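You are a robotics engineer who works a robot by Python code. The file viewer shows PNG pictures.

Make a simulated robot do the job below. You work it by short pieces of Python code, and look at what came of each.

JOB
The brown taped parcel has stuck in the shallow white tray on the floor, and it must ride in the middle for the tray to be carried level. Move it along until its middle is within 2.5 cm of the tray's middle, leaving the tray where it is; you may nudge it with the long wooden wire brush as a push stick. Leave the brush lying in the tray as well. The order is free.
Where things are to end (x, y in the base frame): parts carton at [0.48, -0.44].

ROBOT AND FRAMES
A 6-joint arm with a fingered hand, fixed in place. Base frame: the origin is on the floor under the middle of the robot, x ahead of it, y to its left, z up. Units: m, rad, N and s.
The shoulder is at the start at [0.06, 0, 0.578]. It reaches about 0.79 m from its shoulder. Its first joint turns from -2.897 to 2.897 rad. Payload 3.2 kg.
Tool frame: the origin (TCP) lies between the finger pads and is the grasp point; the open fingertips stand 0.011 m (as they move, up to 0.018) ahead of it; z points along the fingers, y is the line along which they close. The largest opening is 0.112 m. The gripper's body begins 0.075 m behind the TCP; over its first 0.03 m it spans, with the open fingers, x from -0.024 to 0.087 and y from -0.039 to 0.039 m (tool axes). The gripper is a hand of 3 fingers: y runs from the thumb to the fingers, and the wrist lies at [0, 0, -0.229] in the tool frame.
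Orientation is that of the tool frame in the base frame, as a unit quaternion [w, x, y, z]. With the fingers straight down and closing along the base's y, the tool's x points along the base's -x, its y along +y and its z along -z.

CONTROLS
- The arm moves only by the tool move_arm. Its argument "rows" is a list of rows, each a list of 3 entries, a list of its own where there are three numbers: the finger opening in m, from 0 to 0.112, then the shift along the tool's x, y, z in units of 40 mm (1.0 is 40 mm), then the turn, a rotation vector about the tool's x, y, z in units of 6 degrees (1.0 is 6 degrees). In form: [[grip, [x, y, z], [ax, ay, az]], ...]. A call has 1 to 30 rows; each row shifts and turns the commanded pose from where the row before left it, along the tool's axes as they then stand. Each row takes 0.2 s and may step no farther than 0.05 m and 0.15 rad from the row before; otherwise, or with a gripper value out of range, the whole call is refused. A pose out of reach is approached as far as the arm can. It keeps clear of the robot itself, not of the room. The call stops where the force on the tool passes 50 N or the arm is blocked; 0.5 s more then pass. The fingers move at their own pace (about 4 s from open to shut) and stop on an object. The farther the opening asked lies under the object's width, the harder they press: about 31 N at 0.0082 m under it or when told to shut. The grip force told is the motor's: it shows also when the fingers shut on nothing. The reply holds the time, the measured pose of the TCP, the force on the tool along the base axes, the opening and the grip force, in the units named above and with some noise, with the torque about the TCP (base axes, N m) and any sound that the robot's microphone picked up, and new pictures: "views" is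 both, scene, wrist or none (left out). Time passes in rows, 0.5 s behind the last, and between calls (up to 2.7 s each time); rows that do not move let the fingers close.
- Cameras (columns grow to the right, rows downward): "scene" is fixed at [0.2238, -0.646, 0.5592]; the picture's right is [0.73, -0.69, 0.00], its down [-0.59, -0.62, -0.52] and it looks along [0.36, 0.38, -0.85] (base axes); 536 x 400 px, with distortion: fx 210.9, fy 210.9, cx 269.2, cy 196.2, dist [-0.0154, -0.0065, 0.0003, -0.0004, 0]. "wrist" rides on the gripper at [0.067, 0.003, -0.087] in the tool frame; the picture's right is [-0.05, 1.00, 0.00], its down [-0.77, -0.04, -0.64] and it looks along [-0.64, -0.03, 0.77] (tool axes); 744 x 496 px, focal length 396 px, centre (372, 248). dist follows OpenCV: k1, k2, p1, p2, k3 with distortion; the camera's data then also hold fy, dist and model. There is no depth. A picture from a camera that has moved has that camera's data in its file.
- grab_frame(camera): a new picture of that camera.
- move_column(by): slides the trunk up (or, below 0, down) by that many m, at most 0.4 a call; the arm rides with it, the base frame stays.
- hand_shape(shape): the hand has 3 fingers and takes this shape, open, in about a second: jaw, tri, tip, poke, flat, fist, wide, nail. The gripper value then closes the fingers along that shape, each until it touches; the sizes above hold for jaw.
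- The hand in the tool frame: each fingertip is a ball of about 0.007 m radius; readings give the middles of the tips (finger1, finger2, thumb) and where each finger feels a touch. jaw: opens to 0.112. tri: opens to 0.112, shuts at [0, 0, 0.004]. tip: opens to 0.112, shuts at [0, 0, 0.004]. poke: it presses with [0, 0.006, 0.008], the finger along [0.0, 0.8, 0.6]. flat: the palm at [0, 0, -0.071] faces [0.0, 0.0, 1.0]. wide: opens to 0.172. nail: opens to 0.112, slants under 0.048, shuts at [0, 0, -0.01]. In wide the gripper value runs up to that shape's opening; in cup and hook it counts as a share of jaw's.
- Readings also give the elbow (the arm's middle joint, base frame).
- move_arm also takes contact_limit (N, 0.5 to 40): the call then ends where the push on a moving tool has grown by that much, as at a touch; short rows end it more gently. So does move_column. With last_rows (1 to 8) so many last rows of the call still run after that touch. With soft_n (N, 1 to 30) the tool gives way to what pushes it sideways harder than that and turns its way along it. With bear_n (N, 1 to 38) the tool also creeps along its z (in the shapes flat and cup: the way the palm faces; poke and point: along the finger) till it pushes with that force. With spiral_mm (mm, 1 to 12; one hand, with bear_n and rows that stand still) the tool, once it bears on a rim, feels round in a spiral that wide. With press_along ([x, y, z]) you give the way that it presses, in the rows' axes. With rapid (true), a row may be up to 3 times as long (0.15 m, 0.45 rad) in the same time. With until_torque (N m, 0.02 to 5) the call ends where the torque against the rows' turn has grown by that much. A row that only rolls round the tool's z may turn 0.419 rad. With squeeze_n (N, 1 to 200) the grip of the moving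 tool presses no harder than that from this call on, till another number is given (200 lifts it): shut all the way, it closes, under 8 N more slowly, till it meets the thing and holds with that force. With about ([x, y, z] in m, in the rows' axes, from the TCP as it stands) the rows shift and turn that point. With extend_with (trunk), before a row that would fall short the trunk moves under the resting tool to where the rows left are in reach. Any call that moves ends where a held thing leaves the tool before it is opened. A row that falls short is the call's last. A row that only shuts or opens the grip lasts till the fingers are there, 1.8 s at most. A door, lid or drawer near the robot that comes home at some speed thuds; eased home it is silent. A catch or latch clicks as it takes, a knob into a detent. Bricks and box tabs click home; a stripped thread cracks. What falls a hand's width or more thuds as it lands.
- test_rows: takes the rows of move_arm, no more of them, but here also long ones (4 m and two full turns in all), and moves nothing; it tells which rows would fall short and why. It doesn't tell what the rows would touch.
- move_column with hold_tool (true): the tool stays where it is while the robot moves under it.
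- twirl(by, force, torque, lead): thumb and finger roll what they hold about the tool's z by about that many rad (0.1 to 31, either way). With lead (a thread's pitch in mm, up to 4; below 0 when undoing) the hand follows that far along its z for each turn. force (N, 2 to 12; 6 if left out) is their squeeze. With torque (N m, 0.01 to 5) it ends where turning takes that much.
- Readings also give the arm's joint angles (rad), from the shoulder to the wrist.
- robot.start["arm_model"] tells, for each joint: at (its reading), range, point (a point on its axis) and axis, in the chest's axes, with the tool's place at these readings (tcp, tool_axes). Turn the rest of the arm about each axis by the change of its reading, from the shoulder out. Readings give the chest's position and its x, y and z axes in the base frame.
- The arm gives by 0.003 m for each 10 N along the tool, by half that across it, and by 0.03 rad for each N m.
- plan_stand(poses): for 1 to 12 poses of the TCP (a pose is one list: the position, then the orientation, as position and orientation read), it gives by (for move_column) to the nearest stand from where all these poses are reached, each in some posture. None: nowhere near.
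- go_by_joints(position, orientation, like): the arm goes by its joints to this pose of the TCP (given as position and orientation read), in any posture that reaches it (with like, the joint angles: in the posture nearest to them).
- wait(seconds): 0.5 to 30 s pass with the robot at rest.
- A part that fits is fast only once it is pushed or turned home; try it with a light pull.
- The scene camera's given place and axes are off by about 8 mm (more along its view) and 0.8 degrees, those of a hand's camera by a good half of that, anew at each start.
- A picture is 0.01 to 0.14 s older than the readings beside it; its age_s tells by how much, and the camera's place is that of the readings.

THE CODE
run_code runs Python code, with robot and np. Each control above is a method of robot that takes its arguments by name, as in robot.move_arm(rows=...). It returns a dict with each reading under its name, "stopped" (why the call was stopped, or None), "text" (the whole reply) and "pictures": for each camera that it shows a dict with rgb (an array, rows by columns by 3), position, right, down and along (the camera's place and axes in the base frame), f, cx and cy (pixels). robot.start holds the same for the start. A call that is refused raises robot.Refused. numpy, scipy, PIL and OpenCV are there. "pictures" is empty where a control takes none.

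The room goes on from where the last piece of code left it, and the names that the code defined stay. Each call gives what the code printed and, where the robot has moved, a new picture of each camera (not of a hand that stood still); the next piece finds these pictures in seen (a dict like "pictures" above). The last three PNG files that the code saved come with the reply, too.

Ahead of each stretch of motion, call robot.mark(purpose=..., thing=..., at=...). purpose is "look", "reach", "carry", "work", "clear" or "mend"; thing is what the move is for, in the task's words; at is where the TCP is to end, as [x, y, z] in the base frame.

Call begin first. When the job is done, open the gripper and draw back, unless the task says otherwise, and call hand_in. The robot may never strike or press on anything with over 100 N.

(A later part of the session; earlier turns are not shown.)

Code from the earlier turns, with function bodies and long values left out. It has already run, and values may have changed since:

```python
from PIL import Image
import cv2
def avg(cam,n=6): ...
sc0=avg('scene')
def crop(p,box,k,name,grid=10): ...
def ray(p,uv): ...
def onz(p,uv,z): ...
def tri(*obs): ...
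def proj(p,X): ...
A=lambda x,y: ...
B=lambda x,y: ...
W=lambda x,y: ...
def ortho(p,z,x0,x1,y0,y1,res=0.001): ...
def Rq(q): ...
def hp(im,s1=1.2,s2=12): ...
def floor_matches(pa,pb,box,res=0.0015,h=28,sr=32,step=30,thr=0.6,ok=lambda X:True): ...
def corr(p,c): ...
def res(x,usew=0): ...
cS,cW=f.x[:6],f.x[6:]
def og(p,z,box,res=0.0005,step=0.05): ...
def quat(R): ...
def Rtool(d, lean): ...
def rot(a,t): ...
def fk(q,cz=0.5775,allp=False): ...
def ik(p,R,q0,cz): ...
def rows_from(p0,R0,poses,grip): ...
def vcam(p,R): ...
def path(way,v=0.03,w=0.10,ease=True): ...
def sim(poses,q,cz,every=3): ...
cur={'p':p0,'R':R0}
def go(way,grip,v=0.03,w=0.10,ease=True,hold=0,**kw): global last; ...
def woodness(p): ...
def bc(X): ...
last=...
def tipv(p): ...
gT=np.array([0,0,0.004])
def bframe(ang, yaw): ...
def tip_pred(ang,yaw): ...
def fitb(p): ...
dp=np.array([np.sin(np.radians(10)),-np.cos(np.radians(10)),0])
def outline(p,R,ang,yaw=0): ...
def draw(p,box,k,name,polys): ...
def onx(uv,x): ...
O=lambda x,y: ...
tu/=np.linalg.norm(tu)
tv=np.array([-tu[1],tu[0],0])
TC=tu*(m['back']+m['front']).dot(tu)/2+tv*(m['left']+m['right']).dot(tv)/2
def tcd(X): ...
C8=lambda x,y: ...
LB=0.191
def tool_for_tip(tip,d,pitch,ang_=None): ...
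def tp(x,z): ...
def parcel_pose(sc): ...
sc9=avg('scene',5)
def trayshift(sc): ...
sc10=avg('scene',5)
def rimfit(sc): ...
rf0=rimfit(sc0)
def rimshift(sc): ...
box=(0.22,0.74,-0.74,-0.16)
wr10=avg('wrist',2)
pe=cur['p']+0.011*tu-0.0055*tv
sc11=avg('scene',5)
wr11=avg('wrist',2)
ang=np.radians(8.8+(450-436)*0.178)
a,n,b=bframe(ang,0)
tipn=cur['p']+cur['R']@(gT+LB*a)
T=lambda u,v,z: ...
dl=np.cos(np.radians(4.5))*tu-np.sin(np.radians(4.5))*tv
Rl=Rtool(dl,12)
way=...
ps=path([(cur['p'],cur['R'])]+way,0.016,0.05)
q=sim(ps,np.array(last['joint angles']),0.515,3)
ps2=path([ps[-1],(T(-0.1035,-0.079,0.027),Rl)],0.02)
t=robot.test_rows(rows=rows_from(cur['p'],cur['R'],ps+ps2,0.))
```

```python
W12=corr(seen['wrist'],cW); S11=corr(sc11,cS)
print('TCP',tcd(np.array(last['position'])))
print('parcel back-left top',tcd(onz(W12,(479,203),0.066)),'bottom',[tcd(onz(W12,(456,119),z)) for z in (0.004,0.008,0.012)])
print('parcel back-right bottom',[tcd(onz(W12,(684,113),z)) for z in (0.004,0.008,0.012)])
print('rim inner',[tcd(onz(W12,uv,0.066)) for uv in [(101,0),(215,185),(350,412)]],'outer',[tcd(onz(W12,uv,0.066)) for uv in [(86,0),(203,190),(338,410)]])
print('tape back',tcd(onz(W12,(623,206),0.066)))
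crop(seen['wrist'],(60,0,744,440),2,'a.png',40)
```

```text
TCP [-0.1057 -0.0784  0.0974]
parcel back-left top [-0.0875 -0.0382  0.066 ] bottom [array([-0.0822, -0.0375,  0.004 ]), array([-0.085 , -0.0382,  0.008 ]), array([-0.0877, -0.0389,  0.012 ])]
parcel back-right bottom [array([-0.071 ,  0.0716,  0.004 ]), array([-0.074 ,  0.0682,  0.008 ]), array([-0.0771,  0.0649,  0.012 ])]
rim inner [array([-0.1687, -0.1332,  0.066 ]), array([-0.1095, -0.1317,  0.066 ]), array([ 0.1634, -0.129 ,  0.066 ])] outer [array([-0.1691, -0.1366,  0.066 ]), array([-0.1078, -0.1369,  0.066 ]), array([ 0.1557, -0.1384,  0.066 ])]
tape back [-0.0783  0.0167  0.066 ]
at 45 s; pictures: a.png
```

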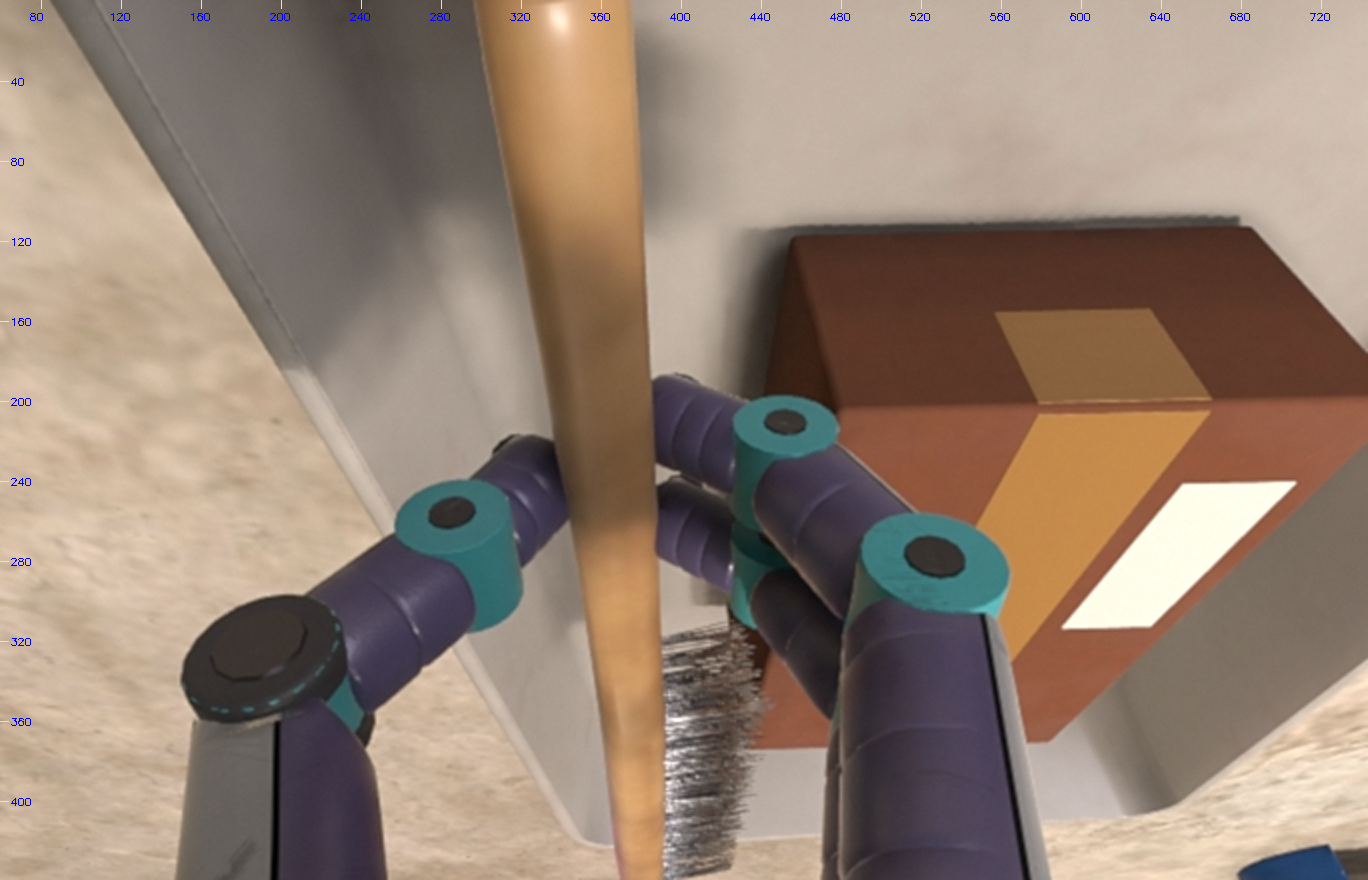

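```python
Rl=Rtool(dl,9.5); pe=T(-0.104,-0.079,0.0298)
robot.mark(purpose='carry',thing='long wooden wire brush',at=pe.tolist())
r=go([(pe,Rl)],0.0,v=0.005,contact_limit=3.5)
print(tcd(np.array(r['position'])))
```

```text
clock: 48.6
position: [0.3708, -0.3771, 0.0275]
orientation: [0.067, 0.596, 0.798, -0.051]
force: [0.2, 0.3, -0.7]
ft_torque: [0.11, 0.05, 0.01]
width: 0.0099
finger_force: 30.5
shape: jaw
fingertips: [[0.0097, 0.0105, 0.0042], [-0.0103, 0.0102, 0.0032], [0.0002, -0.0109, 0.0035]]
touch: [[0.0102, 0.0062, 0.0042], [-0.0102, 0.0072, 0.0043], [0.0001, -0.0065, 0.0036]]
joint angles: [0.846, 1.634, 0.0, 0.983, -0.314, 0.442, -1.061]
elbow: [0.2521, -0.2199, 0.4647]
joints allow a turn about the tool's z of: [4.014, -1.92]
trunk travel left (down, up): [0.002, 0.592]
chest position: [0.0005, 0.0012, 0.515]
chest axes: [[1.0, 0.0, -0.0001], [0.0, 1.0, 0.0001], [0.0001, -0.0001, 1.0]]
err [-0.0007  0.0008 -0.0023] [-0.0032  0.0007  0.0061]
[-0.105  -0.0794  0.0275]
at 49 s; pictures: scene, wrist
```

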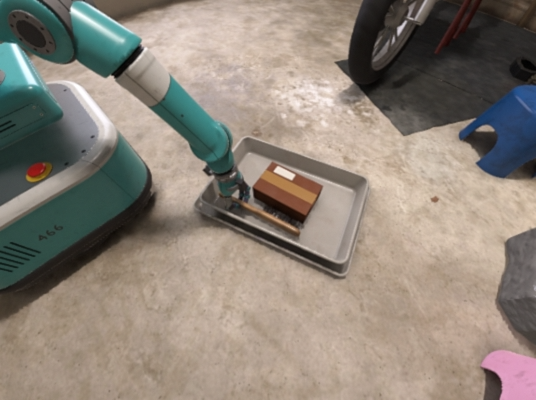

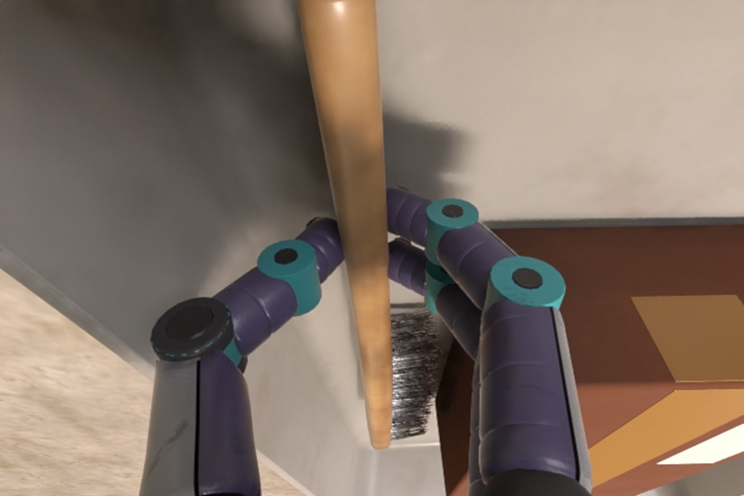

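```python
pe=cur['p']+[0,0,-0.003]
robot.mark(purpose='carry',thing='long wooden wire brush',at=pe.tolist())
ps=[(cur['p']+[0,0,-0.0015],Rl)]+[(pe,Rl)]*6
r=robot.move_arm(rows=rows_from(cur['p'],cur['R'],ps,[0,0,0,0,0.013,0.018,0.024])); last=r; print(r['text'])
cur['p'],cur['R']=(np.array(r['position']),Rq(r['orientation'])) if r['stopped'] else ps[-1]
```

```text
clock: 50.9
position: [0.3714, -0.3762, 0.0248]
orientation: [0.068, 0.596, 0.798, -0.052]
force: [-0.2, 1.1, 1.1]
mean force: [0.01, 0.05, 0.05]
ft_torque: [0.01, -0.01, 0.02]
width: 0.0238
finger_force: 0.1
shape: jaw
fingertips: [[0.0101, 0.0182, 0.0045], [-0.0097, 0.0183, 0.0039], [0.0002, -0.0189, 0.0043]]
joint angles: [0.845, 1.646, 0.0, 0.969, -0.318, 0.44, -1.056]
elbow: [0.2524, -0.2173, 0.46]
joints allow a turn about the tool's z of: [4.014, -1.92]
trunk travel left (down, up): [0.002, 0.592]
chest position: [0.0005, 0.0013, 0.515]
chest axes: [[1.0, 0.0, 0.0], [0.0, 1.0, 0.0], [0.0, 0.0, 1.0]]
at 51 s; pictures: scene, wrist
```

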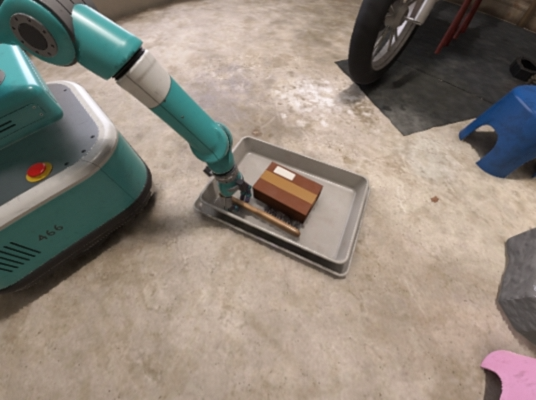

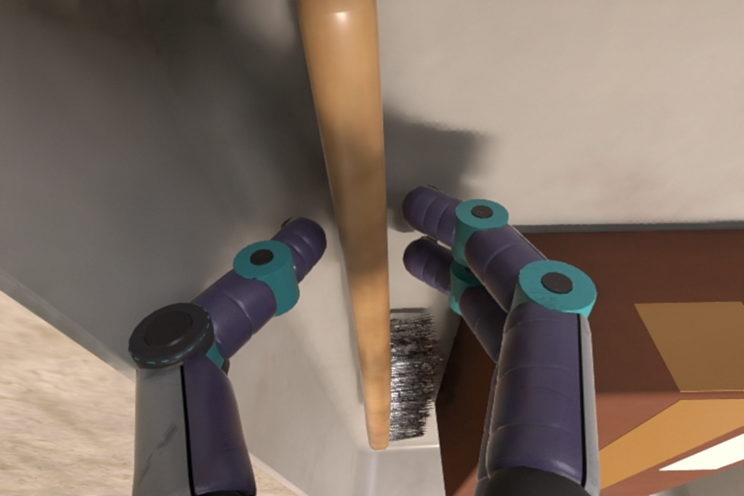

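```python
pe=cur['p']-0.045*tu+[0,0,0.18]
robot.mark(purpose='clear',thing='long wooden wire brush',at=pe.tolist())
ps=path([(cur['p'],cur['R']),(cur['p']-0.008*tu+[0,0,0.06],Rl),(pe,Rtool(dl,3))],0.022)
gs=[0.024 if p[2]<0.095 else 0.112 for p,R in ps]
r=robot.move_arm(rows=rows_from(cur['p'],cur['R'],ps,gs)); last=r; print(r['text'])
sc13=avg('scene',6); c13,u13=parcel_pose(sc13); rimshift(sc13)
Image.fromarray(og(corr(sc13,cS),0.066,(0.22,0.74,-0.74,-0.16))).save('a.png')
```

```text
clock: 53.6
position: [0.3554, -0.3355, 0.2053]
orientation: [0.023, 0.599, 0.8, -0.017]
force: [0.4, 0.7, -0.1]
ft_torque: [0.02, 0.03, -0.01]
width: 0.1117
finger_force: 0.1
shape: jaw
fingertips: [[0.0107, 0.0626, 0.0044], [-0.0094, 0.0629, 0.0043], [0.0006, -0.0642, 0.0037]]
joint angles: [0.836, 1.025, 0.0, 1.571, -0.202, 0.576, -1.222]
elbow: [0.2445, -0.1997, 0.6432]
joints allow a turn about the tool's z of: [4.189, -1.745]
trunk travel left (down, up): [0.002, 0.592]
chest position: [0.0005, 0.0013, 0.515]
chest axes: [[1.0, 0.0, 0.0], [0.0, 1.0, 0.0], [0.0, 0.0, 1.0]]
parcel [ 0.4932 -0.4491] in tray [0.0056 0.0098] angle -6.4 tape [0.0345 0.1681]
rim shift mm {'back': 4.25, 'front1': 3.5, 'front2': 3.0, 'left1': -0.75, 'left2': -1.25, 'right1': -0.75, 'right2': -1.25}
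at 54 s; pictures: scene, wrist, a.png
```

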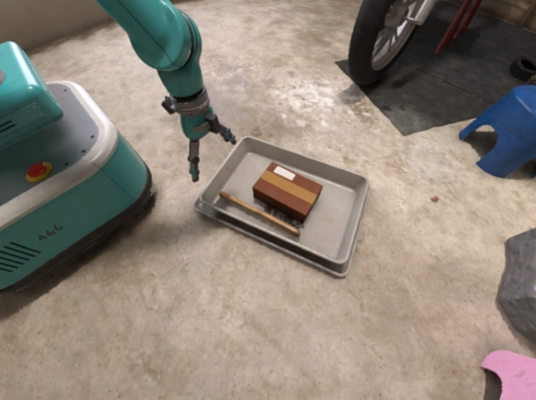

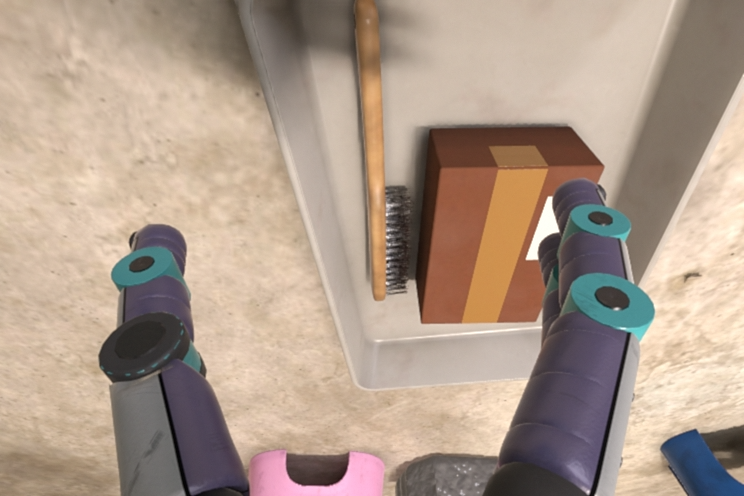

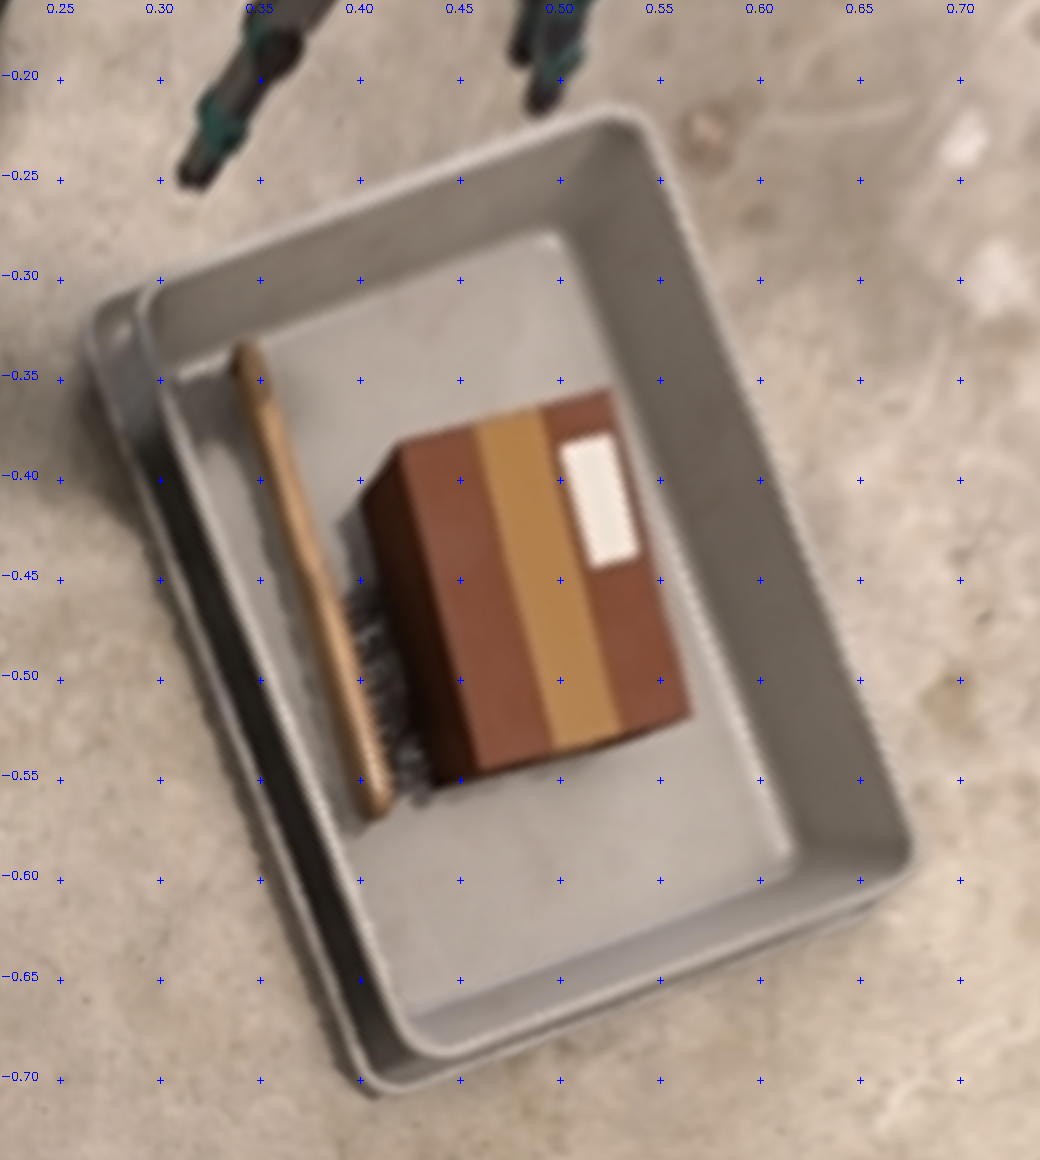

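Request:
hand_in()

```text
Handed in.
```

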